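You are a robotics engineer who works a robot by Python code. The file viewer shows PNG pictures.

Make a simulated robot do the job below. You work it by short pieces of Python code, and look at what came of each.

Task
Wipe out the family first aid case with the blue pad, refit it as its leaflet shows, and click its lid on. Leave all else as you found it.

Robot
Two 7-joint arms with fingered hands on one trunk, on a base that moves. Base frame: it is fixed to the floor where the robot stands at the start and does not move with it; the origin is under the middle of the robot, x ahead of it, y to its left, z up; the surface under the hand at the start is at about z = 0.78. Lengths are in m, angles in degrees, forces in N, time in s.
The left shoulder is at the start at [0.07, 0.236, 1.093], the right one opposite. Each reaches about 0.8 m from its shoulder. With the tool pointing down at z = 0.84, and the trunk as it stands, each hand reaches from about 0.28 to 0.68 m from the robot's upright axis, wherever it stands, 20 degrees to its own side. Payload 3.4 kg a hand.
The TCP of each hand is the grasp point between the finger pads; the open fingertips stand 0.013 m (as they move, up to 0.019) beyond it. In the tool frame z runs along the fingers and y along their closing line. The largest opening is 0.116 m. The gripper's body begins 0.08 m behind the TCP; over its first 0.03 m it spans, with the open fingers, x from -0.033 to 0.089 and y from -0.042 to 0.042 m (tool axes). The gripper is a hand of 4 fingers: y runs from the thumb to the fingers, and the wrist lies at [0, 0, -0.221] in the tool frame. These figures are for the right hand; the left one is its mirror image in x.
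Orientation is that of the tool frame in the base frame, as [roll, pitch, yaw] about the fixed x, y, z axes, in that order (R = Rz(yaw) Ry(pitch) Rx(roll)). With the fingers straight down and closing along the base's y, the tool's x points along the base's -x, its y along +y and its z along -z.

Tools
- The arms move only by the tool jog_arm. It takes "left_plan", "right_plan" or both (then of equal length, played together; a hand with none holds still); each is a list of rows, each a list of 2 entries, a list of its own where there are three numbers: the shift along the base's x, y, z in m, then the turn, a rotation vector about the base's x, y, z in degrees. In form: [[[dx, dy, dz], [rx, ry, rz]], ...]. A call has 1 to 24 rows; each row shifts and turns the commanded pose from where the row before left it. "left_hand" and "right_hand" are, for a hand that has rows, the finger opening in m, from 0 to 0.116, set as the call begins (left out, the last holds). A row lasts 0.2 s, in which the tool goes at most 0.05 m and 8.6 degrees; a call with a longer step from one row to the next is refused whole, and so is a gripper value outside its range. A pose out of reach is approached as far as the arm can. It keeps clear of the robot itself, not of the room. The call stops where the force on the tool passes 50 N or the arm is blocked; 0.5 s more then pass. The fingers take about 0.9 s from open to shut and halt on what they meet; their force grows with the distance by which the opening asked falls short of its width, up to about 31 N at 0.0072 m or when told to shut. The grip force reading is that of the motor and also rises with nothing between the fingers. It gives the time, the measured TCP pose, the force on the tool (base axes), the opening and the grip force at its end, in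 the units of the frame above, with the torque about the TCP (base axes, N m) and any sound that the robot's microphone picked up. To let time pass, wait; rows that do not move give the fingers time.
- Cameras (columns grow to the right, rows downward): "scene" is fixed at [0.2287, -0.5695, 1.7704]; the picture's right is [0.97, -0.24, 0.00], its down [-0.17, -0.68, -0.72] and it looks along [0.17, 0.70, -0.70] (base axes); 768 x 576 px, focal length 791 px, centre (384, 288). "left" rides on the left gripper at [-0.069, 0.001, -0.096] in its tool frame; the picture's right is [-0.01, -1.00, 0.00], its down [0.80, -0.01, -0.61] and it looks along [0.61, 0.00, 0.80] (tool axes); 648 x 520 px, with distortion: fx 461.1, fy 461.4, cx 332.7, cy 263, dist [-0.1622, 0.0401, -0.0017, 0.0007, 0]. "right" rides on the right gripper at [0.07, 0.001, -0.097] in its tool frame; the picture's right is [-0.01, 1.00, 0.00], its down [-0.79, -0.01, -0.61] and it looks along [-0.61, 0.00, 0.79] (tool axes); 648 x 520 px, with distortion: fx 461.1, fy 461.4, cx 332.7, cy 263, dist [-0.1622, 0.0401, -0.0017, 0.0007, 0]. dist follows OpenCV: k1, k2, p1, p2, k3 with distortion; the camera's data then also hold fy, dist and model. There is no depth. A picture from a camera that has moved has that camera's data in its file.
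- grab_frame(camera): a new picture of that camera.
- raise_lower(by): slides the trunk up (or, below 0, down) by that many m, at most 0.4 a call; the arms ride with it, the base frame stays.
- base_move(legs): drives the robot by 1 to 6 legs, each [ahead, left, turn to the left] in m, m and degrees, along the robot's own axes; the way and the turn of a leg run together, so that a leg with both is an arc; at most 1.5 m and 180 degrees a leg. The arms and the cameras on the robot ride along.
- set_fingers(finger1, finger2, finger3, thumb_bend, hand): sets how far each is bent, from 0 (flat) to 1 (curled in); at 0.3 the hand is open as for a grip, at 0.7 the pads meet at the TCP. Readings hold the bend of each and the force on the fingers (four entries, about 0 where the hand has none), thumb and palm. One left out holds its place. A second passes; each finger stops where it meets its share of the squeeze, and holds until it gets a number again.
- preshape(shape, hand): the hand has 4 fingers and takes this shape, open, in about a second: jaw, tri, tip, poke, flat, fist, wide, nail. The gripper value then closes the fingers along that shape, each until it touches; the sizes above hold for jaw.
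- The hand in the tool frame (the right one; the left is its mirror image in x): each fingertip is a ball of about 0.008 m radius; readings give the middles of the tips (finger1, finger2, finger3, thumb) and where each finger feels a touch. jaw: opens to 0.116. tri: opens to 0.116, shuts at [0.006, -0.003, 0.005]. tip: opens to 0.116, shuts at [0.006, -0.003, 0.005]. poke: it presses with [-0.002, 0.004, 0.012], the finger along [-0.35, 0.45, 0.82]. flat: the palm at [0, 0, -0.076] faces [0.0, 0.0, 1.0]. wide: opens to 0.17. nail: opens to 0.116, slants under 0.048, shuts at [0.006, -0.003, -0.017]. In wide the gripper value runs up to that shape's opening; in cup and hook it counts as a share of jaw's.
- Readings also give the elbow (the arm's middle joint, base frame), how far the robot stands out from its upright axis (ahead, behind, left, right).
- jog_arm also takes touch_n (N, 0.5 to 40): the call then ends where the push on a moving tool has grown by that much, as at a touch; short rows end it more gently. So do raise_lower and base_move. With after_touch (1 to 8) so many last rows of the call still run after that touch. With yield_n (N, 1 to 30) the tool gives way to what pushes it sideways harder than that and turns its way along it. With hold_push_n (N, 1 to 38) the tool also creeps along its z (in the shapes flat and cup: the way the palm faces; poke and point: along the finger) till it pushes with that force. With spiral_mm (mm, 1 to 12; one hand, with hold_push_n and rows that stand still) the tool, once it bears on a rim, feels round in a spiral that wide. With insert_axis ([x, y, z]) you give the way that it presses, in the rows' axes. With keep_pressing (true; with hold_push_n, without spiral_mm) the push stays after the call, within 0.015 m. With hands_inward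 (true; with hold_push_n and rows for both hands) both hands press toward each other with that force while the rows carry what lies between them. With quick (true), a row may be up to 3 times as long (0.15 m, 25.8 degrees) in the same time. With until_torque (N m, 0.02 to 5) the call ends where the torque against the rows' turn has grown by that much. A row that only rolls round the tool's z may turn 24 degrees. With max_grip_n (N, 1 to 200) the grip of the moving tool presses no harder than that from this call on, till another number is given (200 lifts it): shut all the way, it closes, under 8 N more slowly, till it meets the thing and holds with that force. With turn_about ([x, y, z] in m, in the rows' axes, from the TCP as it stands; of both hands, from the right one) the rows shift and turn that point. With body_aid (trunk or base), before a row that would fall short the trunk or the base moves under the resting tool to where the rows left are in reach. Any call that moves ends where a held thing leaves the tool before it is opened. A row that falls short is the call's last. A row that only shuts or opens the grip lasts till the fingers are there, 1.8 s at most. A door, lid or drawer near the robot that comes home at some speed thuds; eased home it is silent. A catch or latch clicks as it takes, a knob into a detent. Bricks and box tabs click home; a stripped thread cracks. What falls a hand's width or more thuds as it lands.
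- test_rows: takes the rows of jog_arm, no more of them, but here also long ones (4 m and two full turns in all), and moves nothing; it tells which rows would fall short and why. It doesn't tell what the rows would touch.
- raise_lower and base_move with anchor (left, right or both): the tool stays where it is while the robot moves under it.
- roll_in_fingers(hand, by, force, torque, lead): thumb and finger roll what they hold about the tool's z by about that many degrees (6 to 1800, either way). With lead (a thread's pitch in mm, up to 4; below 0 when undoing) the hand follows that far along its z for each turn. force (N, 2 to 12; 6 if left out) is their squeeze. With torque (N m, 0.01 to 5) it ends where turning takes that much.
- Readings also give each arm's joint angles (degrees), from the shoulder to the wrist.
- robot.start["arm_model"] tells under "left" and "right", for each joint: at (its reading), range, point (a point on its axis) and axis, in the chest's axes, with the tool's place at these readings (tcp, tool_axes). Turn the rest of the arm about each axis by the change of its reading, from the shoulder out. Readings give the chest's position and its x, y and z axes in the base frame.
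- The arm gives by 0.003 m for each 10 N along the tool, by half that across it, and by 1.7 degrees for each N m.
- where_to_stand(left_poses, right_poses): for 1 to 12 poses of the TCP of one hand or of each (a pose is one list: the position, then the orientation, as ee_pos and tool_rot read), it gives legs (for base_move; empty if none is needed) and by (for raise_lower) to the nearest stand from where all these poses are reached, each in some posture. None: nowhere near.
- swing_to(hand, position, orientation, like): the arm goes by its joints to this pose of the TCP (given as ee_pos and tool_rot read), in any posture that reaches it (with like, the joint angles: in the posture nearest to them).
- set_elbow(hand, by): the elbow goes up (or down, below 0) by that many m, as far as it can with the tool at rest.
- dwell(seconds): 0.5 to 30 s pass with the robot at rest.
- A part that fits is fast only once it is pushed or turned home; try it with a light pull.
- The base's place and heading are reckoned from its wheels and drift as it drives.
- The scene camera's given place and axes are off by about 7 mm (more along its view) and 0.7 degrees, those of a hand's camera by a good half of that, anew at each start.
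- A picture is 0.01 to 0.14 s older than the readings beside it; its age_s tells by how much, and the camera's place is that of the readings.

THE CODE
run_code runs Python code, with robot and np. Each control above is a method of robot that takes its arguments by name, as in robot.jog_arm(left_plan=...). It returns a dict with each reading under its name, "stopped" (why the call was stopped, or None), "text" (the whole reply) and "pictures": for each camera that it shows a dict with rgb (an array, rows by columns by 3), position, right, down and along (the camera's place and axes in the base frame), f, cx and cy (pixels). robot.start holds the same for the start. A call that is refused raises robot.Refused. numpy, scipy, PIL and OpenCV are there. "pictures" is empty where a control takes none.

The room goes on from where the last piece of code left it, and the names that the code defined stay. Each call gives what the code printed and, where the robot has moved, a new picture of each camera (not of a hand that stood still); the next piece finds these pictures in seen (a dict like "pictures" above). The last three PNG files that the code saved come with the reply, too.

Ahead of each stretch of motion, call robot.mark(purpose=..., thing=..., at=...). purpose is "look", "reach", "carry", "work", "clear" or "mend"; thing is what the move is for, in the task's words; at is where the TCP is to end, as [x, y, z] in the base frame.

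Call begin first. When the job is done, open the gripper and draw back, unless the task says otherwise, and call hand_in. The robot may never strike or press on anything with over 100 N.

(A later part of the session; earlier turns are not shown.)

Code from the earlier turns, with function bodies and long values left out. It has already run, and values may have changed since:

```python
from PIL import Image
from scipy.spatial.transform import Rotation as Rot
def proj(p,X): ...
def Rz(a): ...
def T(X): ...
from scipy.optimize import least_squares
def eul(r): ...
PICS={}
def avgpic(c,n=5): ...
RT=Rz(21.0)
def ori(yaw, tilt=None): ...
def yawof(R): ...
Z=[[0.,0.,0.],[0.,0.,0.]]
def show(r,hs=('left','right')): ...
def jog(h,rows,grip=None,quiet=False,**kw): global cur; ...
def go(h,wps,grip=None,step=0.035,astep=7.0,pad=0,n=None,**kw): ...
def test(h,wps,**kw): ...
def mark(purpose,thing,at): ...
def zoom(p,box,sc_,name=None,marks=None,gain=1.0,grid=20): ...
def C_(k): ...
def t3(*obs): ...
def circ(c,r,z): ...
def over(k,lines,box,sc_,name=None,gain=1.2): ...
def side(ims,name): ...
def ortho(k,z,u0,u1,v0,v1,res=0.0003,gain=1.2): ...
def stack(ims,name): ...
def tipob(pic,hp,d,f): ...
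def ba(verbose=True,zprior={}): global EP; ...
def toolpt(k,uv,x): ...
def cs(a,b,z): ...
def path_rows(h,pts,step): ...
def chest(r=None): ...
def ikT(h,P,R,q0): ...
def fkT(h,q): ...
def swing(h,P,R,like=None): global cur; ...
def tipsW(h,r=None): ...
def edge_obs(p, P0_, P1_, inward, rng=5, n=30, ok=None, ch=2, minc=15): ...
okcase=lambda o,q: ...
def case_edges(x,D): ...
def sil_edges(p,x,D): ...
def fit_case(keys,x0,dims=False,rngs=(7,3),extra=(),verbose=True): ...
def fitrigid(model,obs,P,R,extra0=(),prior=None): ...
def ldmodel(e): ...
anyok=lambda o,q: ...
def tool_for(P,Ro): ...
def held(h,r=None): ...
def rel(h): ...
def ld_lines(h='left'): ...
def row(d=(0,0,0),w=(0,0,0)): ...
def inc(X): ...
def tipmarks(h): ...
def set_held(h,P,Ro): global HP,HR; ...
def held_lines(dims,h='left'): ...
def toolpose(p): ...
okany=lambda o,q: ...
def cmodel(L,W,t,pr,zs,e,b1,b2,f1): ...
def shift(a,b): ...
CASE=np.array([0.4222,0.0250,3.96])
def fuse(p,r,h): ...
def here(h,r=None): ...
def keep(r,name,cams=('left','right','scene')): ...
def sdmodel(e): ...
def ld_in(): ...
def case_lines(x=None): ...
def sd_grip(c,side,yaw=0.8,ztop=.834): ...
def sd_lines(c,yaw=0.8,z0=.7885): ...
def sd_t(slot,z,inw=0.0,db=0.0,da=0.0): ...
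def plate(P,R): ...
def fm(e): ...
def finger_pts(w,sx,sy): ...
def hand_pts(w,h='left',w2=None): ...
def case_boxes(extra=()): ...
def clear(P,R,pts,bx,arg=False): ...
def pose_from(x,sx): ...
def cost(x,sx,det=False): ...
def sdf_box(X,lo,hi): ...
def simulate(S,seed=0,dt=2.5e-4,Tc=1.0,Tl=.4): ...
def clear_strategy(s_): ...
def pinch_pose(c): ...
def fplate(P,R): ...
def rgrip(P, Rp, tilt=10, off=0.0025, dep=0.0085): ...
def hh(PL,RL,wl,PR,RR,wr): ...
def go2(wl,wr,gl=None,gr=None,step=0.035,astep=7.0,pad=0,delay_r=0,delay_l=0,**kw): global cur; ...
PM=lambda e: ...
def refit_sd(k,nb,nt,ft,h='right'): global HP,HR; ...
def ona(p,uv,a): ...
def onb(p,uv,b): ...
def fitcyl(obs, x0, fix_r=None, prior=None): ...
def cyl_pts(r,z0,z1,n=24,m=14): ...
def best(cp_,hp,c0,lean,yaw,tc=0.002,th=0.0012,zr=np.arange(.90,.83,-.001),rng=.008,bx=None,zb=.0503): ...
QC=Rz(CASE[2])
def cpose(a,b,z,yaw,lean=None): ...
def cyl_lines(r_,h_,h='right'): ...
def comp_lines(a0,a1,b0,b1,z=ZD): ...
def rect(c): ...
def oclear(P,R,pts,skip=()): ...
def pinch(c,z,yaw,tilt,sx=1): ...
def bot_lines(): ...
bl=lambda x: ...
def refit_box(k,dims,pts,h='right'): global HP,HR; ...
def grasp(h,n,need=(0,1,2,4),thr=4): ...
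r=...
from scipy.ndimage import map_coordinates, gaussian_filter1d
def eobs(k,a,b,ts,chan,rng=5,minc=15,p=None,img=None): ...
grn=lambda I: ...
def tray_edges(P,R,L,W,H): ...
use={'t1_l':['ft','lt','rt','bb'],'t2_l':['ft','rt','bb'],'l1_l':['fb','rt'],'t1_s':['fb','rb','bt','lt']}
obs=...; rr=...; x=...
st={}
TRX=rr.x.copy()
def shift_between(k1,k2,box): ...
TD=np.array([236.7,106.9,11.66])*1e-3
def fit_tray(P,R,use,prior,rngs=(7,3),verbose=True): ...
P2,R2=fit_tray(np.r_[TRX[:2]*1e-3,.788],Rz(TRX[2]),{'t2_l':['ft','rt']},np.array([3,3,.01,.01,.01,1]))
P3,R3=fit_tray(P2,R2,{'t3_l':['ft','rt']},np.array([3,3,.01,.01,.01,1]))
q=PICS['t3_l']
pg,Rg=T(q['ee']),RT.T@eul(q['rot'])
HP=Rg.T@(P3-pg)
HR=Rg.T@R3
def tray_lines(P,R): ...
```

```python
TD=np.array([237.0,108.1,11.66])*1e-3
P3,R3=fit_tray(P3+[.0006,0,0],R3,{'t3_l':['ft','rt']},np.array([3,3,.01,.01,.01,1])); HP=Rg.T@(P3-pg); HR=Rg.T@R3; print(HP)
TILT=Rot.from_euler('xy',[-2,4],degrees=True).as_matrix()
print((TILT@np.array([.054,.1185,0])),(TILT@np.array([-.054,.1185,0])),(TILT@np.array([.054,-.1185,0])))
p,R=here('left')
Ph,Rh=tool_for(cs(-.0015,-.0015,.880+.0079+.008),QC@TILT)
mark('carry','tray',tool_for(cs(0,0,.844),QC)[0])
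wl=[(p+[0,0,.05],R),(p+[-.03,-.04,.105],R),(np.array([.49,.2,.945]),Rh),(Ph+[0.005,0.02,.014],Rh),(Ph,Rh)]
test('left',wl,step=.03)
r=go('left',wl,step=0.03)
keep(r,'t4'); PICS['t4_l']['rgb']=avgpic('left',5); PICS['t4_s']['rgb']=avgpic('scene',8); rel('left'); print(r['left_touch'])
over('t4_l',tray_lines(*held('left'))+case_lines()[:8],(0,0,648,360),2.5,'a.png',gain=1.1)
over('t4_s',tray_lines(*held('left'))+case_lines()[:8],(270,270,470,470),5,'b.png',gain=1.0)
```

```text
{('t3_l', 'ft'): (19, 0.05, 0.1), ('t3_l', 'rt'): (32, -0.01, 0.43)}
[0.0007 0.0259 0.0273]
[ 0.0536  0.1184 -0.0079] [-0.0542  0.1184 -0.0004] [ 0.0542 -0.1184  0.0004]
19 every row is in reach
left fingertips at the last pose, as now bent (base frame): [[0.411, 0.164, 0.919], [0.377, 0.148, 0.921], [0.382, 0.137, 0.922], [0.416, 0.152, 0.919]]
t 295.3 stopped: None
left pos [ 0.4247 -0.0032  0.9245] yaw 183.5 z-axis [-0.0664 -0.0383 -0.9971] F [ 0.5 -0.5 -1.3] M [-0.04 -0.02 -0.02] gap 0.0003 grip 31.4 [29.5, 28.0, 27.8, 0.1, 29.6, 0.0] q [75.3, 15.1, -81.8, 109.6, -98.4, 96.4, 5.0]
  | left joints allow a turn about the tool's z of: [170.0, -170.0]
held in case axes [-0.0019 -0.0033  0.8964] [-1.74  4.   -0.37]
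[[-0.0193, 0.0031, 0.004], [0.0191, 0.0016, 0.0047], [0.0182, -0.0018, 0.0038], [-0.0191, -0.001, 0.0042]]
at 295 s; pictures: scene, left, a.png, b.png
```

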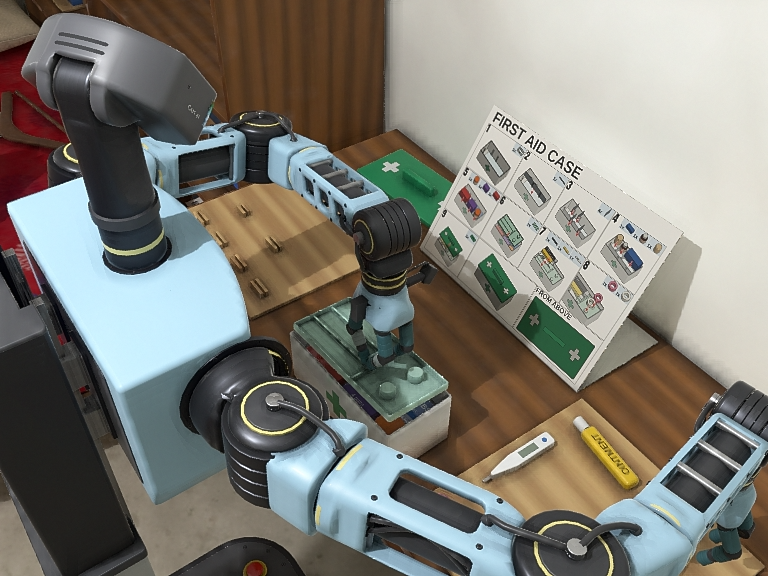

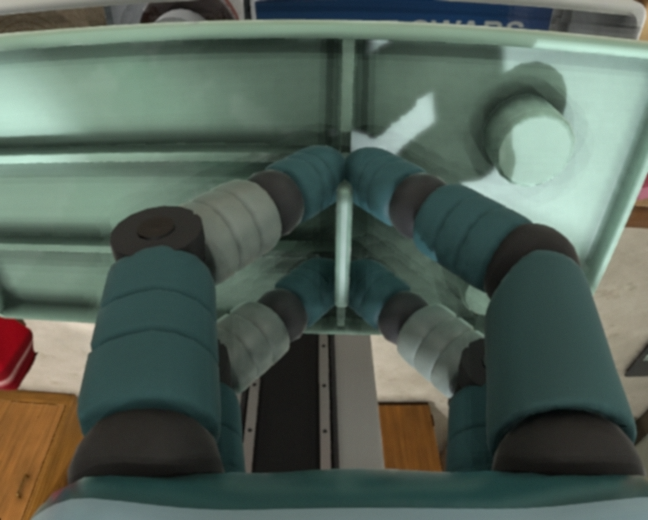

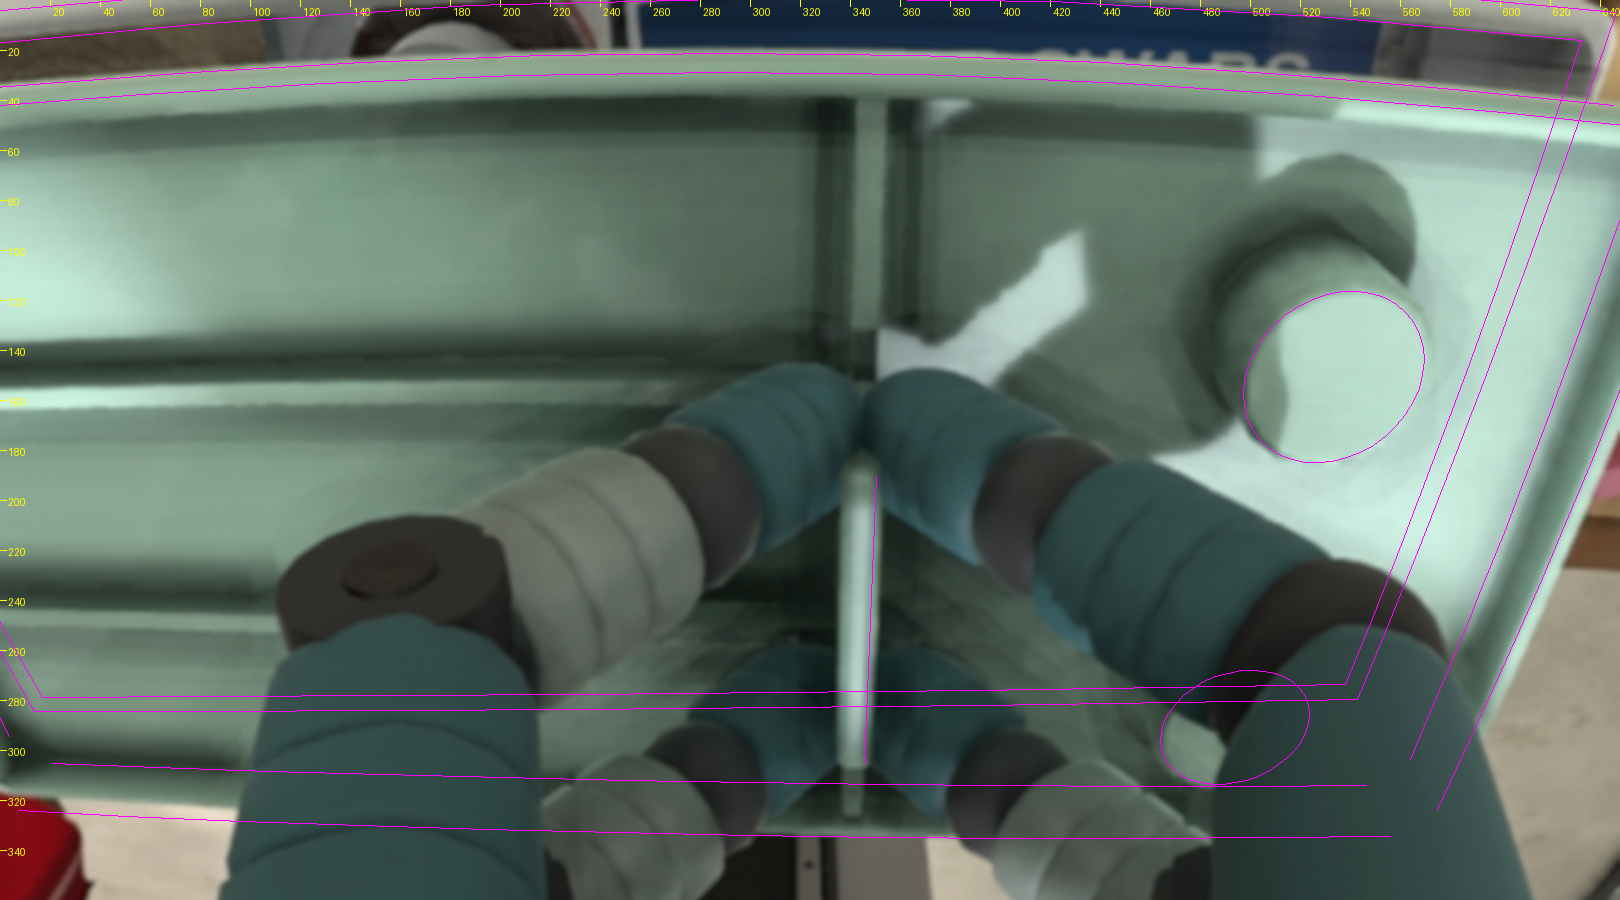

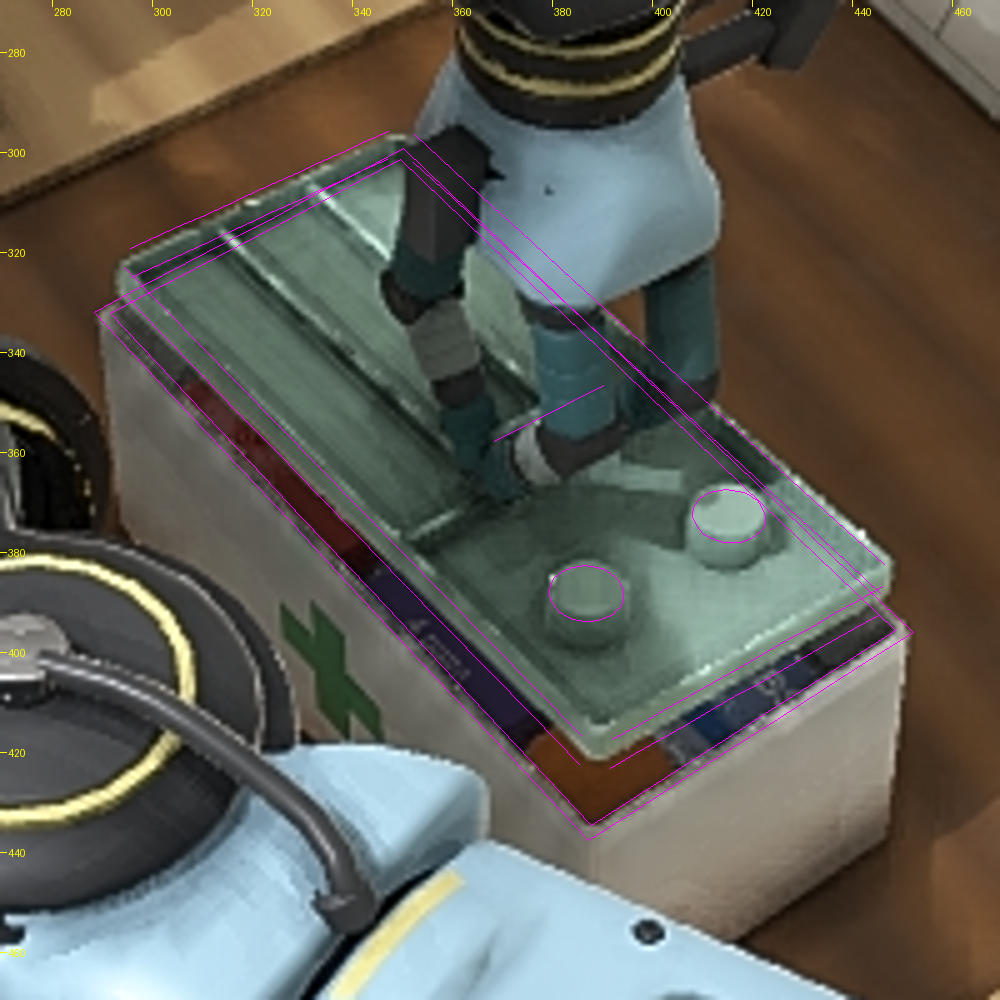

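```python
def refit_tray(name,edges=('ft','rt','bb'),rngs=(10,4,3)):
    global HP,HR
    q=PICS[name+'_l']; pg,Rg=T(q['ee']),RT.T@eul(q['rot'])
    P,R=fit_tray(pg+Rg@HP,Rg@HR,{name+'_l':list(edges)},np.array([1,1,1,3,2,2]),rngs=rngs)
    HP=Rg.T@(P-pg); HR=Rg.T@R; print(HP,Rot.from_matrix(HR@np.diag([-1,1,-1.])).as_rotvec(degrees=True)); print('in picture',inc(P).round(4),Rot.from_matrix(QC.T@R).as_euler('xyz',degrees=True).round(2)); return P,R
q=PICS['t4_l']; pg,Rg=T(q['ee']),RT.T@eul(q['rot'])
# start from a 1.5 deg sag about the pinch
P,R=pg+Rg@HP,Rg@HR; piv=pg+Rg[:,2]*.004; S=Rot.from_rotvec(-np.radians(1.5)*R[:,0]).as_matrix(); P=piv+S@(P-piv); R=S@R
HP=Rg.T@(P-pg); HR=Rg.T@R
P4,R4=refit_tray('t4')
P4s,R4s=fit_tray(P4,R4,{'t4_s':['lt','rb','fb','bt']},np.array([3,3,.05,.02,.02,1]),rngs=(5,4)); print('scene',inc(P4s).round(4),Rot.from_matrix(QC.T@R4s).as_euler('xyz',degrees=True).round(2))
print(fit_case(['t1_s'],CASE,verbose=True)[0])
over('t4_l',tray_lines(P4,R4)+case_lines()[:8],(0,0,648,360),2.5,'a.png',gain=1.1)
side([over('t4_l',tray_lines(P4,R4)+case_lines()[:8],(0,0,120,60),8,gain=1.1),over('t4_l',tray_lines(P4,R4)+case_lines()[:8],(528,0,648,60),8,gain=1.1)],'c.png')
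over('t4_s',tray_lines(P4,R4),(270,270,470,470),5,'b.png',gain=1.0)
```

```text
{('t4_l', 'ft'): (18, 0.0, 0.4), ('t4_l', 'rt'): (30, -0.02, 0.15), ('t4_l', 'bb'): (26, -0.02, 0.86)}
[0.0007 0.0254 0.028 ] [ 1.3408 -0.0609 -0.1508]
in picture [-0.002  -0.0038  0.8957] [-3.29  3.88 -0.35]
{('t4_s', 'lt'): (60, -0.3, 0.09), ('t4_s', 'rb'): (51, 0.37, 0.29), ('t4_s', 'fb'): (60, -0.09, 0.14), ('t4_s', 'bt'): (28, 0.17, 0.22)}
scene [-0.0008 -0.0012  0.8957] [-3.31  3.88 -0.  ]
{('t1_s', 'back'): (30, -0.01), ('t1_s', 'front0'): (2, -0.16), ('t1_s', 'left'): (30, -0.01)}
[0.4222 0.0248 3.8883]
at 295 s; pictures: a.png, c.png, b.png
```

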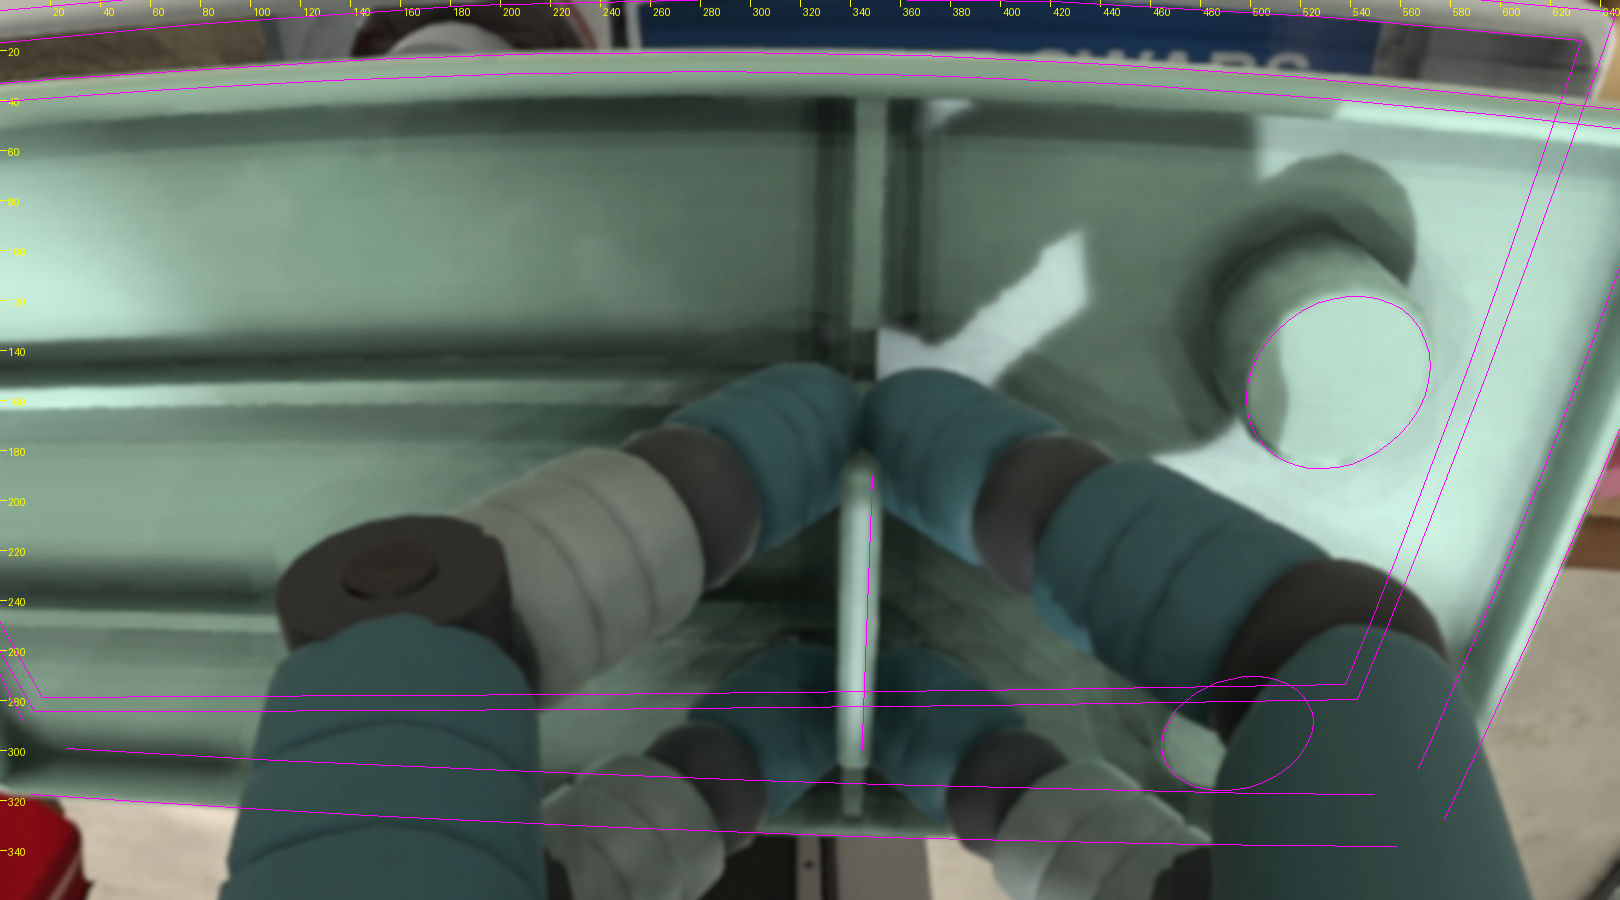

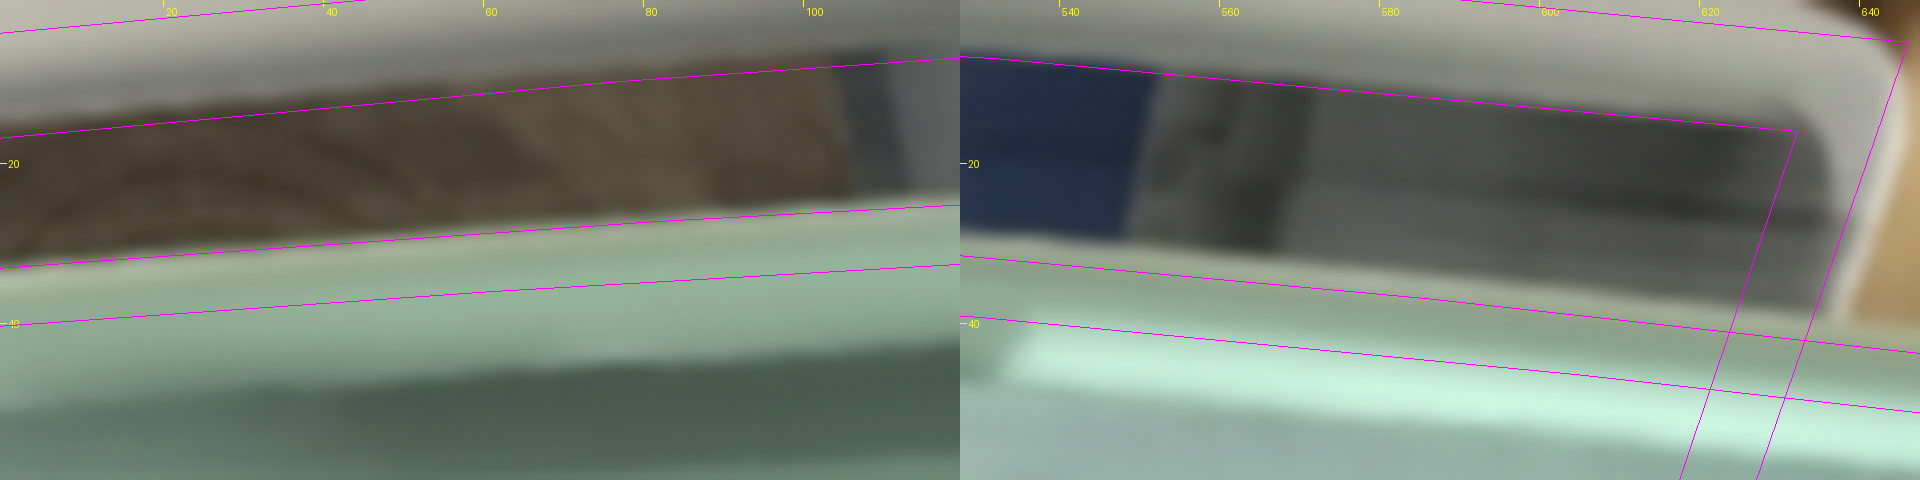

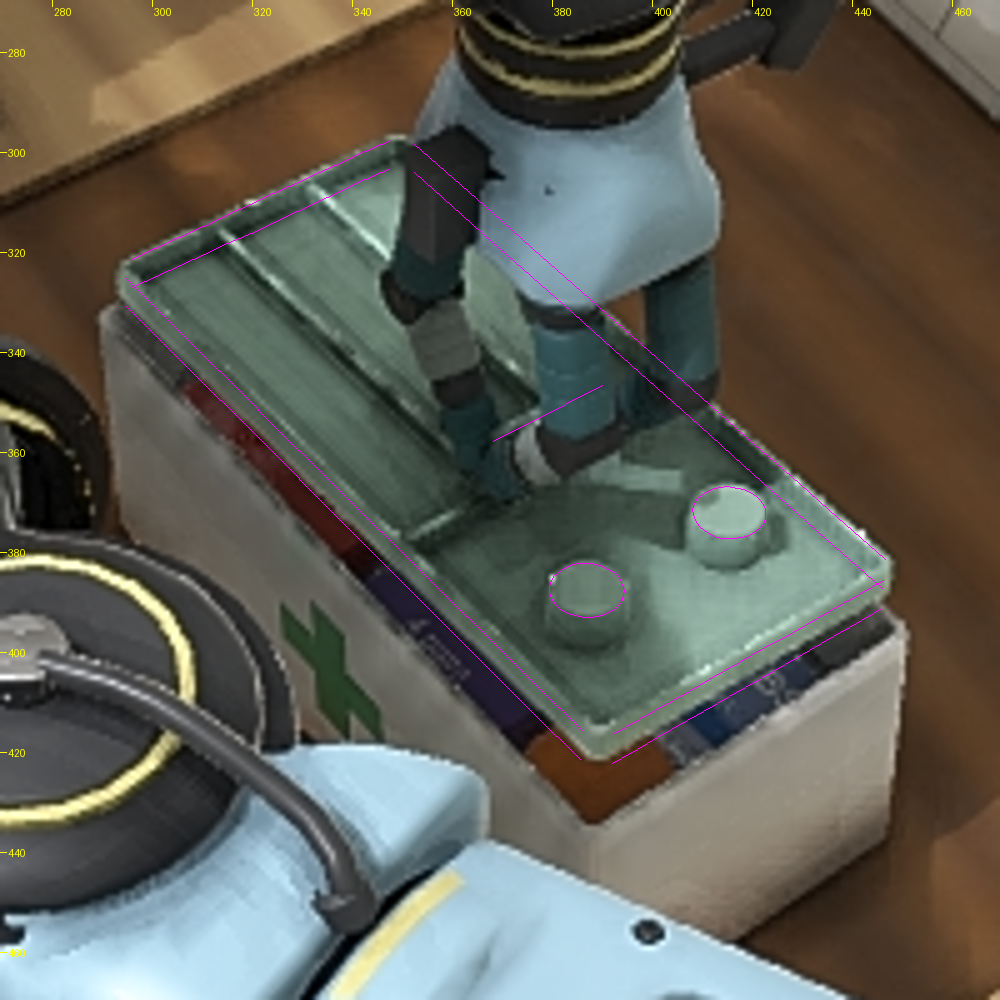

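```python
def tp(a,b,z,rx,ry,rz=-.15): return tool_for(cs(a,b,z),QC@Rot.from_euler('xyz',[rx,ry,rz],degrees=True).as_matrix())
w=[tp(-.0018,-.003,.8865,-3.2,3.9),tp(0,-.0022,.884,-3.0,3.6),tp(0,-.0010,.879,-2.4,2.4),tp(-.0003,-.0010,.873,-1.5,1.2),tp(-.0004,-.0012,.866,-.5,0)]
r=go('left',w,step=0.004,astep=0.8,touch_n=2.5)
keep(r,'t5'); PICS['t5_l']['rgb']=avgpic('left',5); PICS['t5_s']['rgb']=avgpic('scene',6); rel('left')
zoom(PICS['t5_s'],(270,270,470,470),5,'b.png',gain=1.0)
Image.fromarray(PICS['t5_l']['rgb']).crop((0,0,648,380)).resize((1620,950),Image.BICUBIC).save('a.png')
```

```text
t 298.0 stopped: None
left pos [ 0.4236 -0.0015  0.8935] yaw 183.9 z-axis [-0.0017  0.0143 -0.9999] F [-0.2  0.3 -1.1] M [-0.02  0.03 -0.01] gap 0.0004 grip 31.0 [29.2, 28.7, 28.6, 0.1, 29.4, 0.0] q [74.3, 13.9, -86.9, 110.1, -104.6, 95.2, 7.5]
  | left joints allow a turn about the tool's z of: [180.0, -170.0]
held in case axes [-0.0011 -0.0007  0.8658] [-0.52 -0.02  0.06]
at 298 s; pictures: scene, left, b.png, a.png
```

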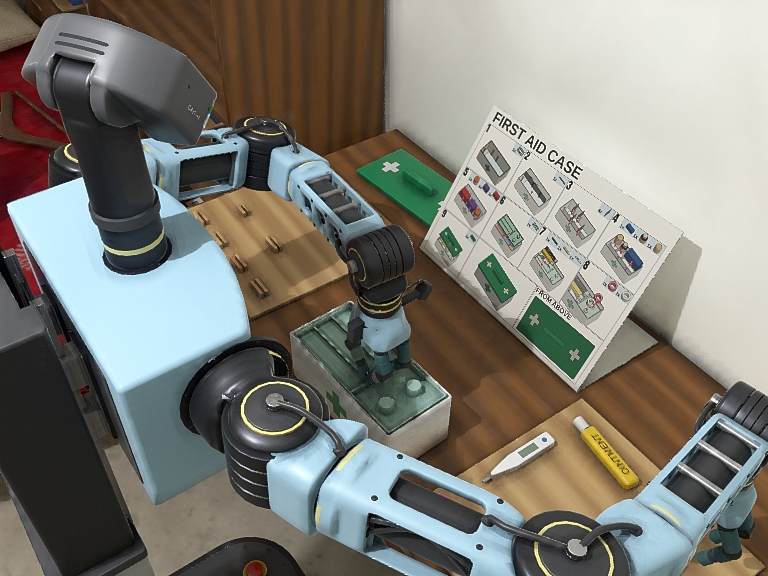

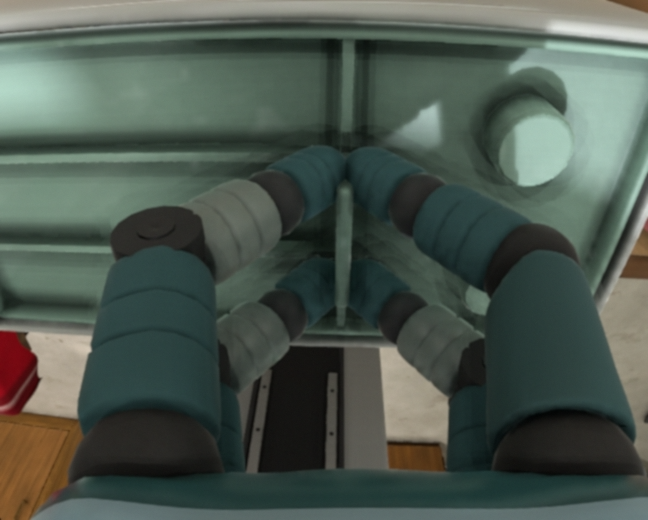

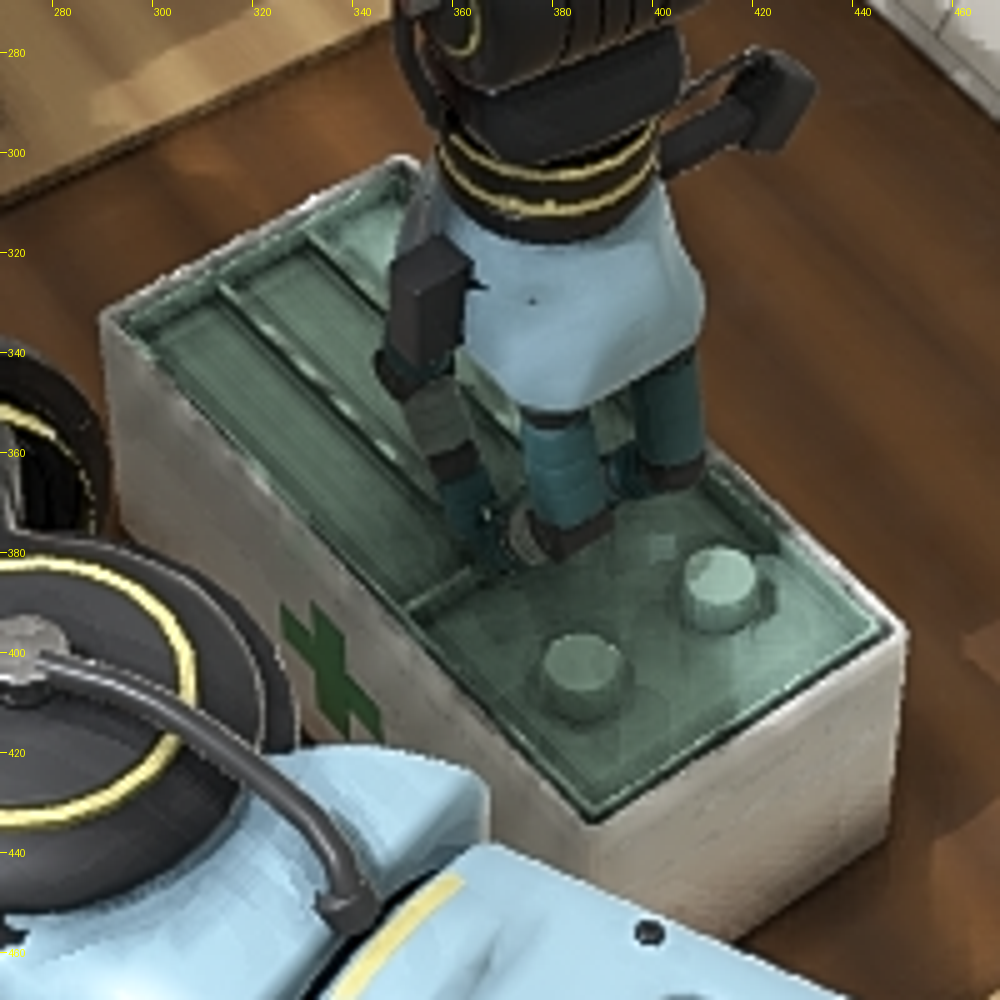

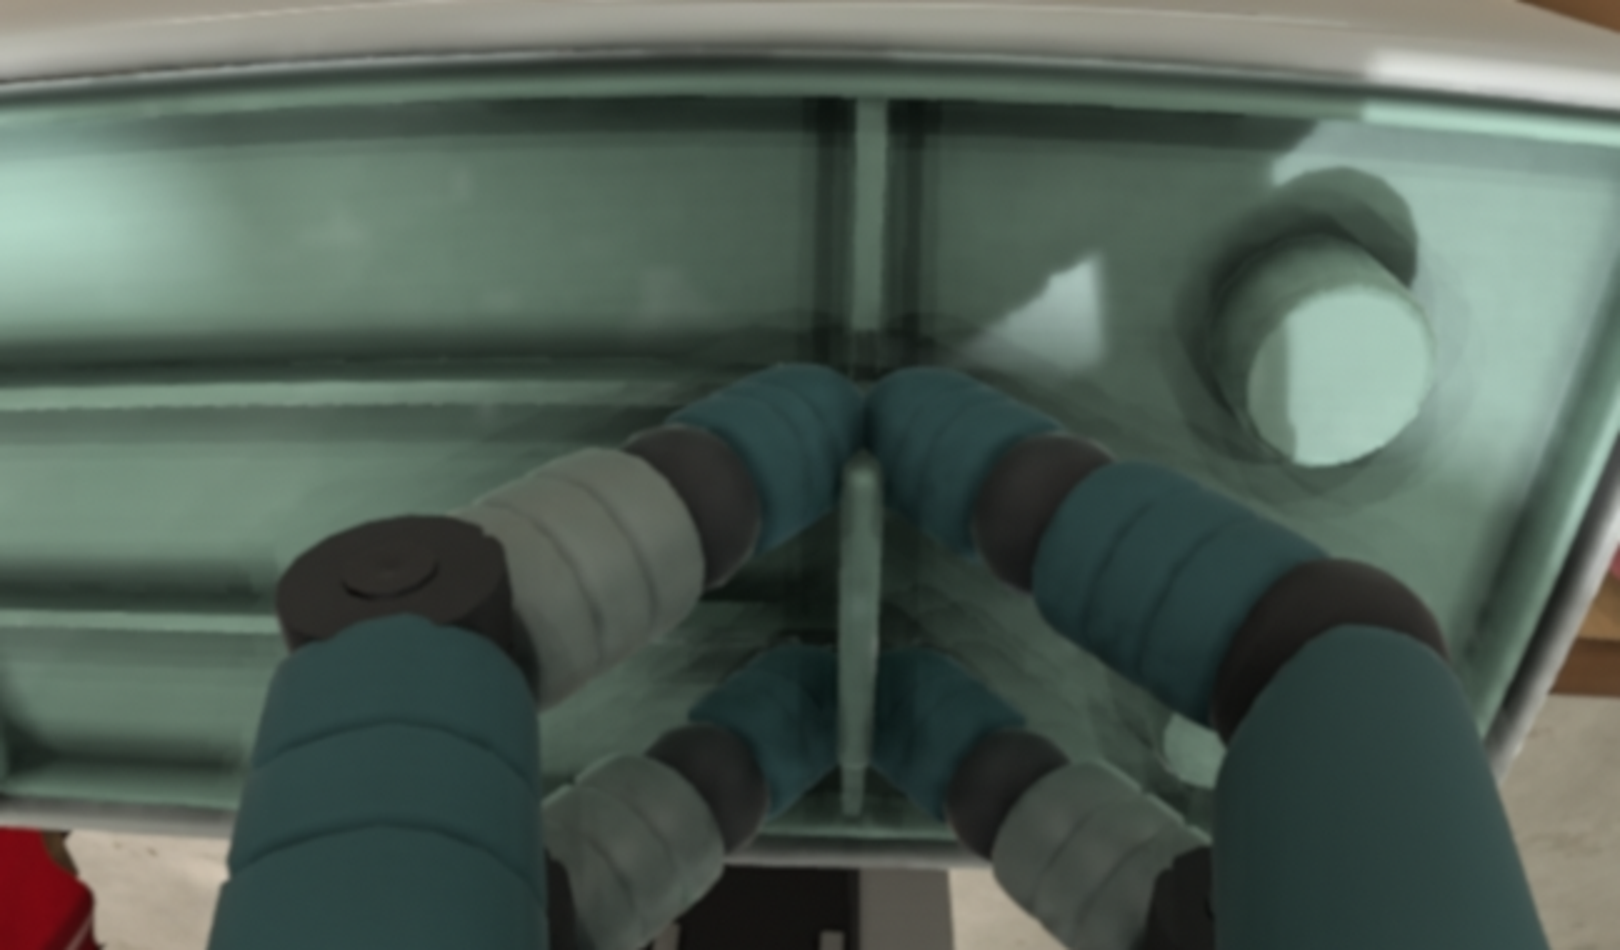

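```python
p,R=here('left')
r=jog('left',[row((0,0,-.008))]*2+[row((0,0,-.003))]*3,touch_n=2.0)
keep(r,'t6'); PICS['t6_l']['rgb']=avgpic('left',5); rel('left')
P6,R6=refit_tray('t6',edges=('ft','rt'),rngs=(7,3))
over('t6_l',tray_lines(P6,R6)+case_lines()[:8],(0,0,648,420),2.5,'a.png',gain=1.3)
```

```text
t 299.0 stopped: stopped in row 2 (left hand): the force on the tool changed by as much as was asked; the commanded pose now lies on the row's line, as far along as the tool got
left pos [ 0.4231 -0.001   0.892 ] yaw 183.8 z-axis [-0.0031  0.0109 -0.9999] F [-0.1 -0.4 -0.5] M [-0.03 -0.03 -0.03] gap 0.0004 grip 30.7 [29.6, 28.9, 28.7, 0.0, 29.7, 0.0] q [74.2, 13.9, -87.0, 110.0, -104.7, 95.0, 7.4]
  | left joints allow a turn about the tool's z of: [180.0, -170.0]
  | stopped in row 2 (left hand): the force on the tool changed by as much as was asked; the commanded pose now lies on the row's line, as far along as the tool got
held in case axes [-0.0017 -0.0003  0.8642] [-0.71  0.08  0.03]
{('t6_l', 'ft'): (10, -0.02, 0.17), ('t6_l', 'rt'): (28, -0.01, 0.13)}
[0.0007 0.0254 0.028 ] [ 1.3091 -0.2944 -0.2281]
in picture [-0.0017 -0.0003  0.8642] [-0.67 -0.16  0.11]
at 299 s; pictures: scene, a.png
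```

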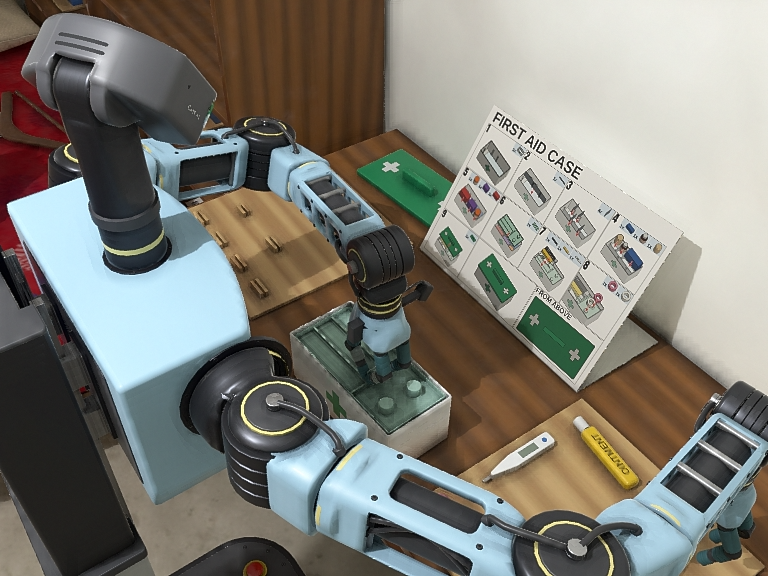

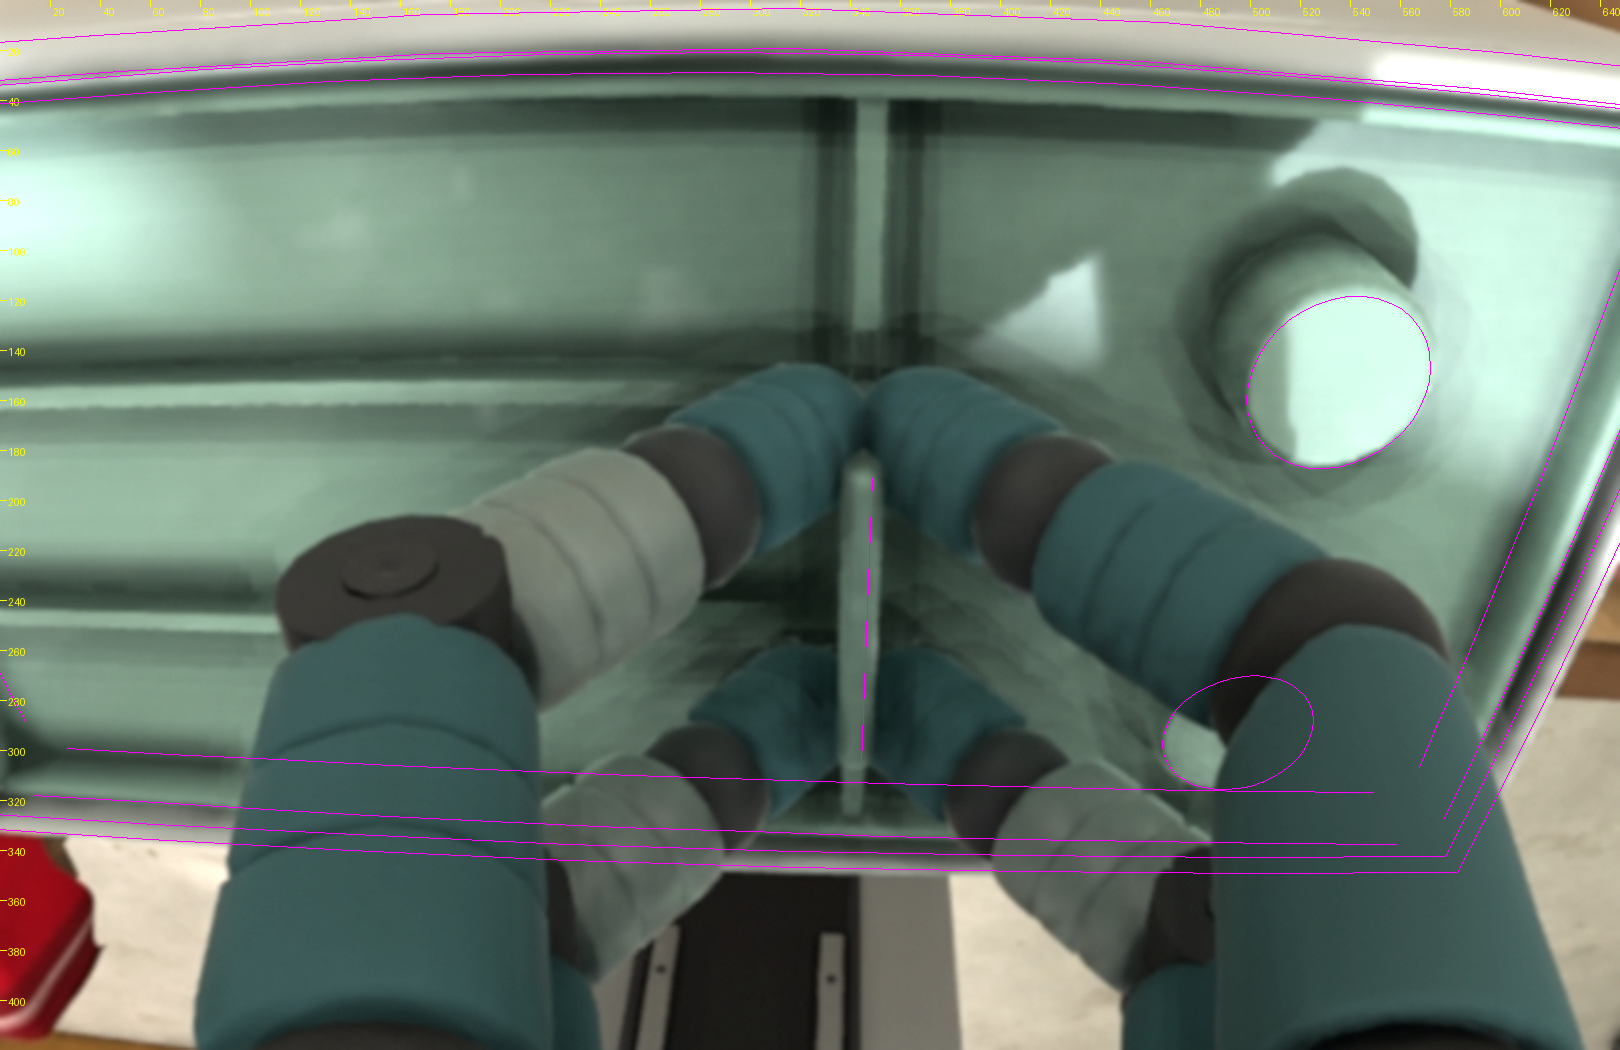

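```python
r=jog('left',[row((.0005,-.0003,-.007)),row((0,0,-.007)),row((0,0,-.004)),row((0,0,-.003)),row((0,0,-.003))],touch_n=3.5)
keep(r,'t6'); PICS['t6_l']['rgb']=avgpic('left',5); rel('left')
P6,R6=refit_tray('t6',edges=('ft','rt'),rngs=(7,3))
over('t6_l',tray_lines(P6,R6)+case_lines()[:8],(0,0,648,420),2.5,'a.png',gain=1.3)
```

```text
t 300.9 stopped: stopped in row 5 (left hand): the force on the tool changed by as much as was asked; the commanded pose now lies on the row's line, as far along as the tool got
left pos [ 0.4247 -0.0014  0.8706] yaw 183.8 z-axis [-0.0038  0.0134 -0.9999] F [ 0.2 -0.4 -0.7] M [ 0.03  0.02 -0.02] gap 0.0005 grip 31.0 [29.6, 29.3, 29.4, 0.0, 29.6, 0.0] q [72.6, 13.9, -89.2, 108.8, -107.1, 92.9, 6.8]
  | left joints allow a turn about the tool's z of: [180.0, -170.0]
  | stopped in row 5 (left hand): the force on the tool changed by as much as was asked; the commanded pose now lies on the row's line, as far along as the tool got
held in case axes [-0.     -0.0008  0.8429] [-0.53 -0.13  0.1 ]
{('t6_l', 'ft'): (5, 0.0, 0.27), ('t6_l', 'rt'): (5, -0.07, 0.22)}
[0.0008 0.0254 0.0279] [ 0.5732 -0.2895  0.1896]
in picture [-0.0002 -0.0008  0.843 ] [ 0.21 -0.12 -0.32]
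at 301 s; pictures: scene, left, a.png
```

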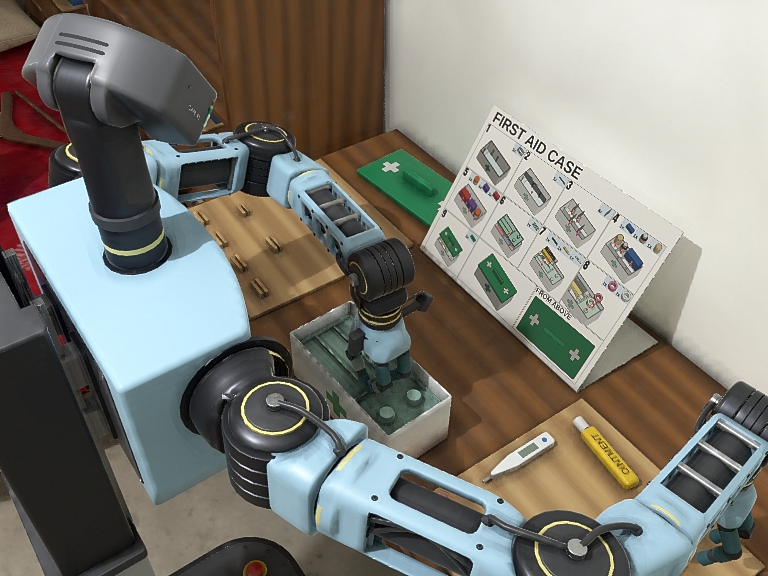

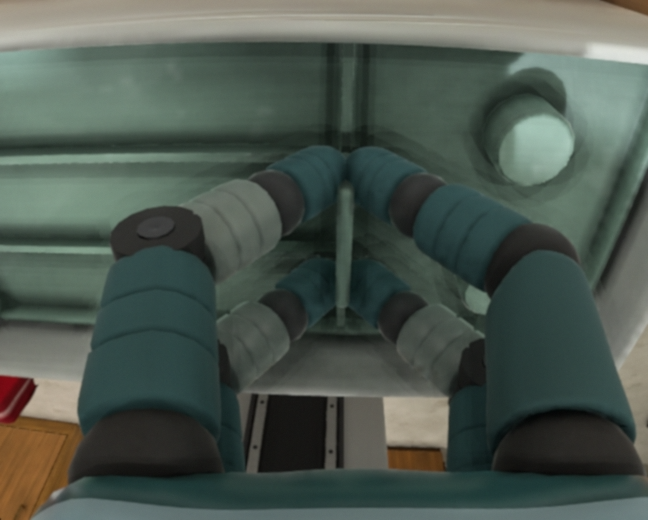

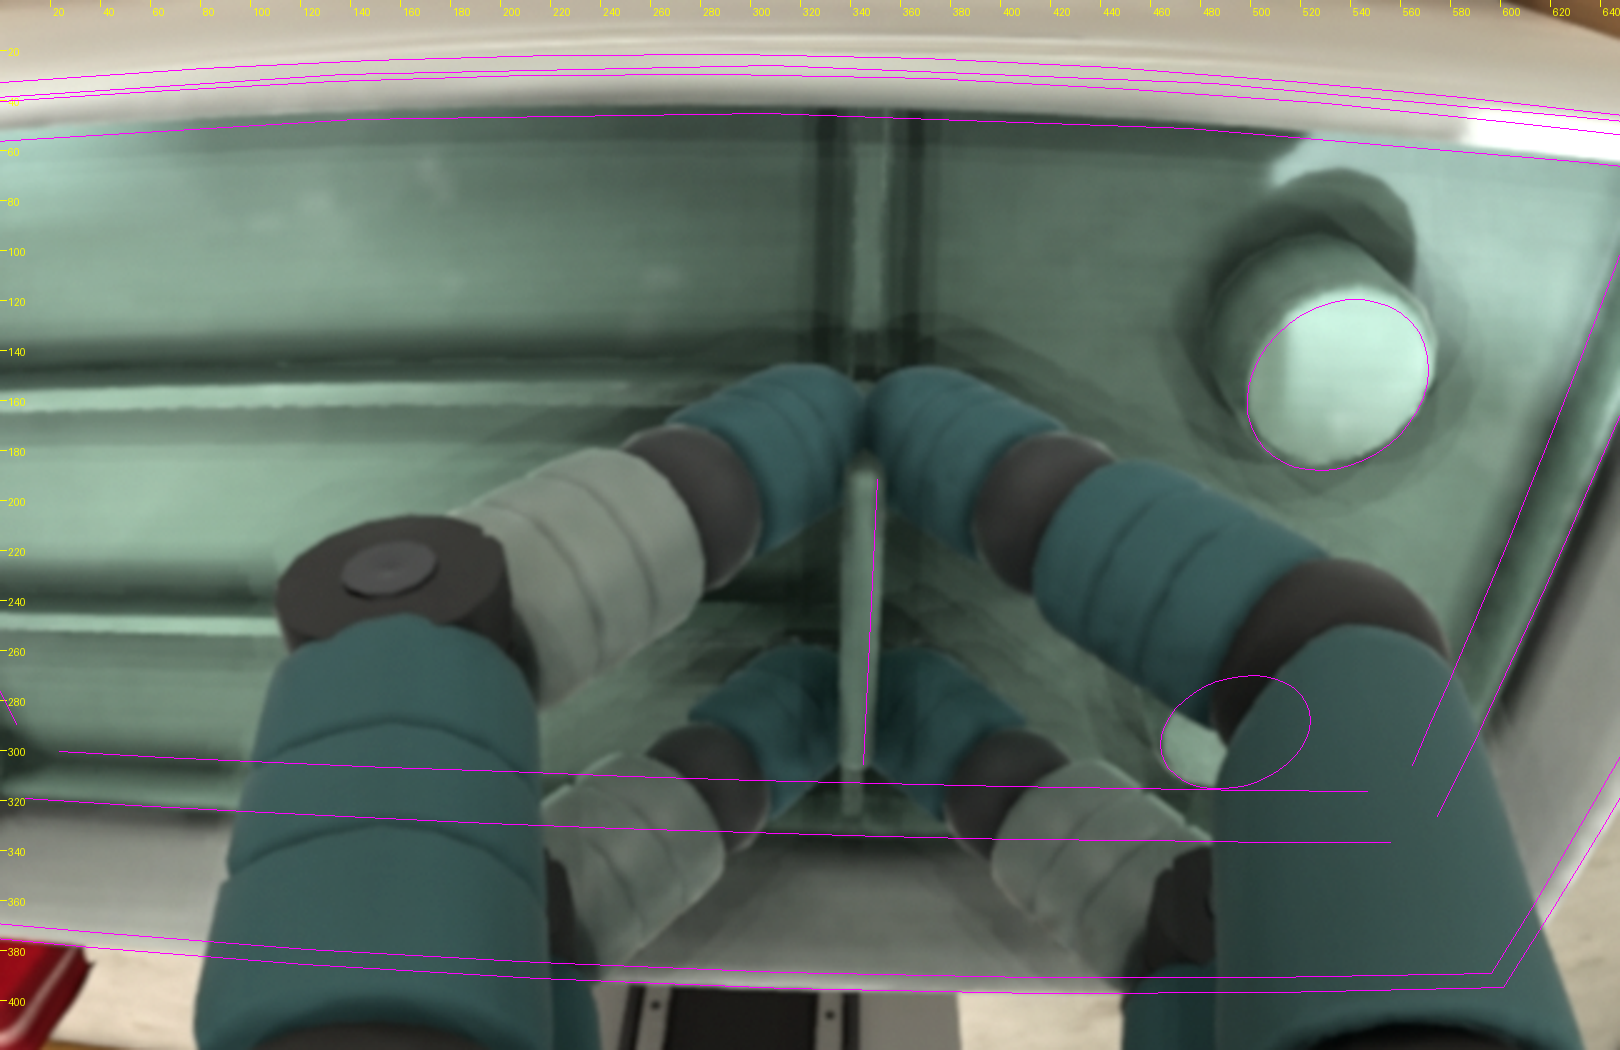

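```python
p,R=here('left')
LW=np.array([.44,.26,.985])
mark('clear','tray',LW)
r=jog('left',[Z],grip=0.03,quiet=True); print(r['left_finger_gap'],r['left_finger forces'])
r=go('left',[(p+[0,0,.04],R)],step=.03,quiet=True); keep(r,'t7')
r=go('left',[(p+[0.003,.05,.085],ori(200)),(LW,ori(274))],grip=0.09,step=.04,astep=8)
keep(r,'t8'); PICS['t8_s']['rgb']=avgpic('scene',8); PICS['t8_l']['rgb']=avgpic('left',5)
TL=tray_lines(cs(0,0,.8435),QC)
over('t8_s',TL,(270,290,470,470),5,'b.png',gain=1.2)
over('t8_l',TL,(200,230,460,490),4,'c.png',gain=1.4)
zoom(PICS['t1_r'],(280,0,500,290),4,'a.png',gain=1.8)
```

```text
0.032 [0.1, 0.1, 0.0, 0.1, 0.1, 0.0]
t 306.4 stopped: None
left pos [0.4403 0.2592 0.9856] yaw 273.7 z-axis [-0.0013 -0.0012 -1.    ] F [ 0.2 -0.5  1.1] M [ 0.03 -0.01  0.01] gap 0.0894 grip 0.0 [0.0, 0.1, 0.0, 0.0, 0.1, 0.0] q [78.5, 69.4, -70.3, 132.0, -87.1, 99.3, 64.4]
  | left joints allow a turn about the tool's z of: [230.0, -100.0]
at 306 s; pictures: scene, left, b.png, c.png, a.png
```

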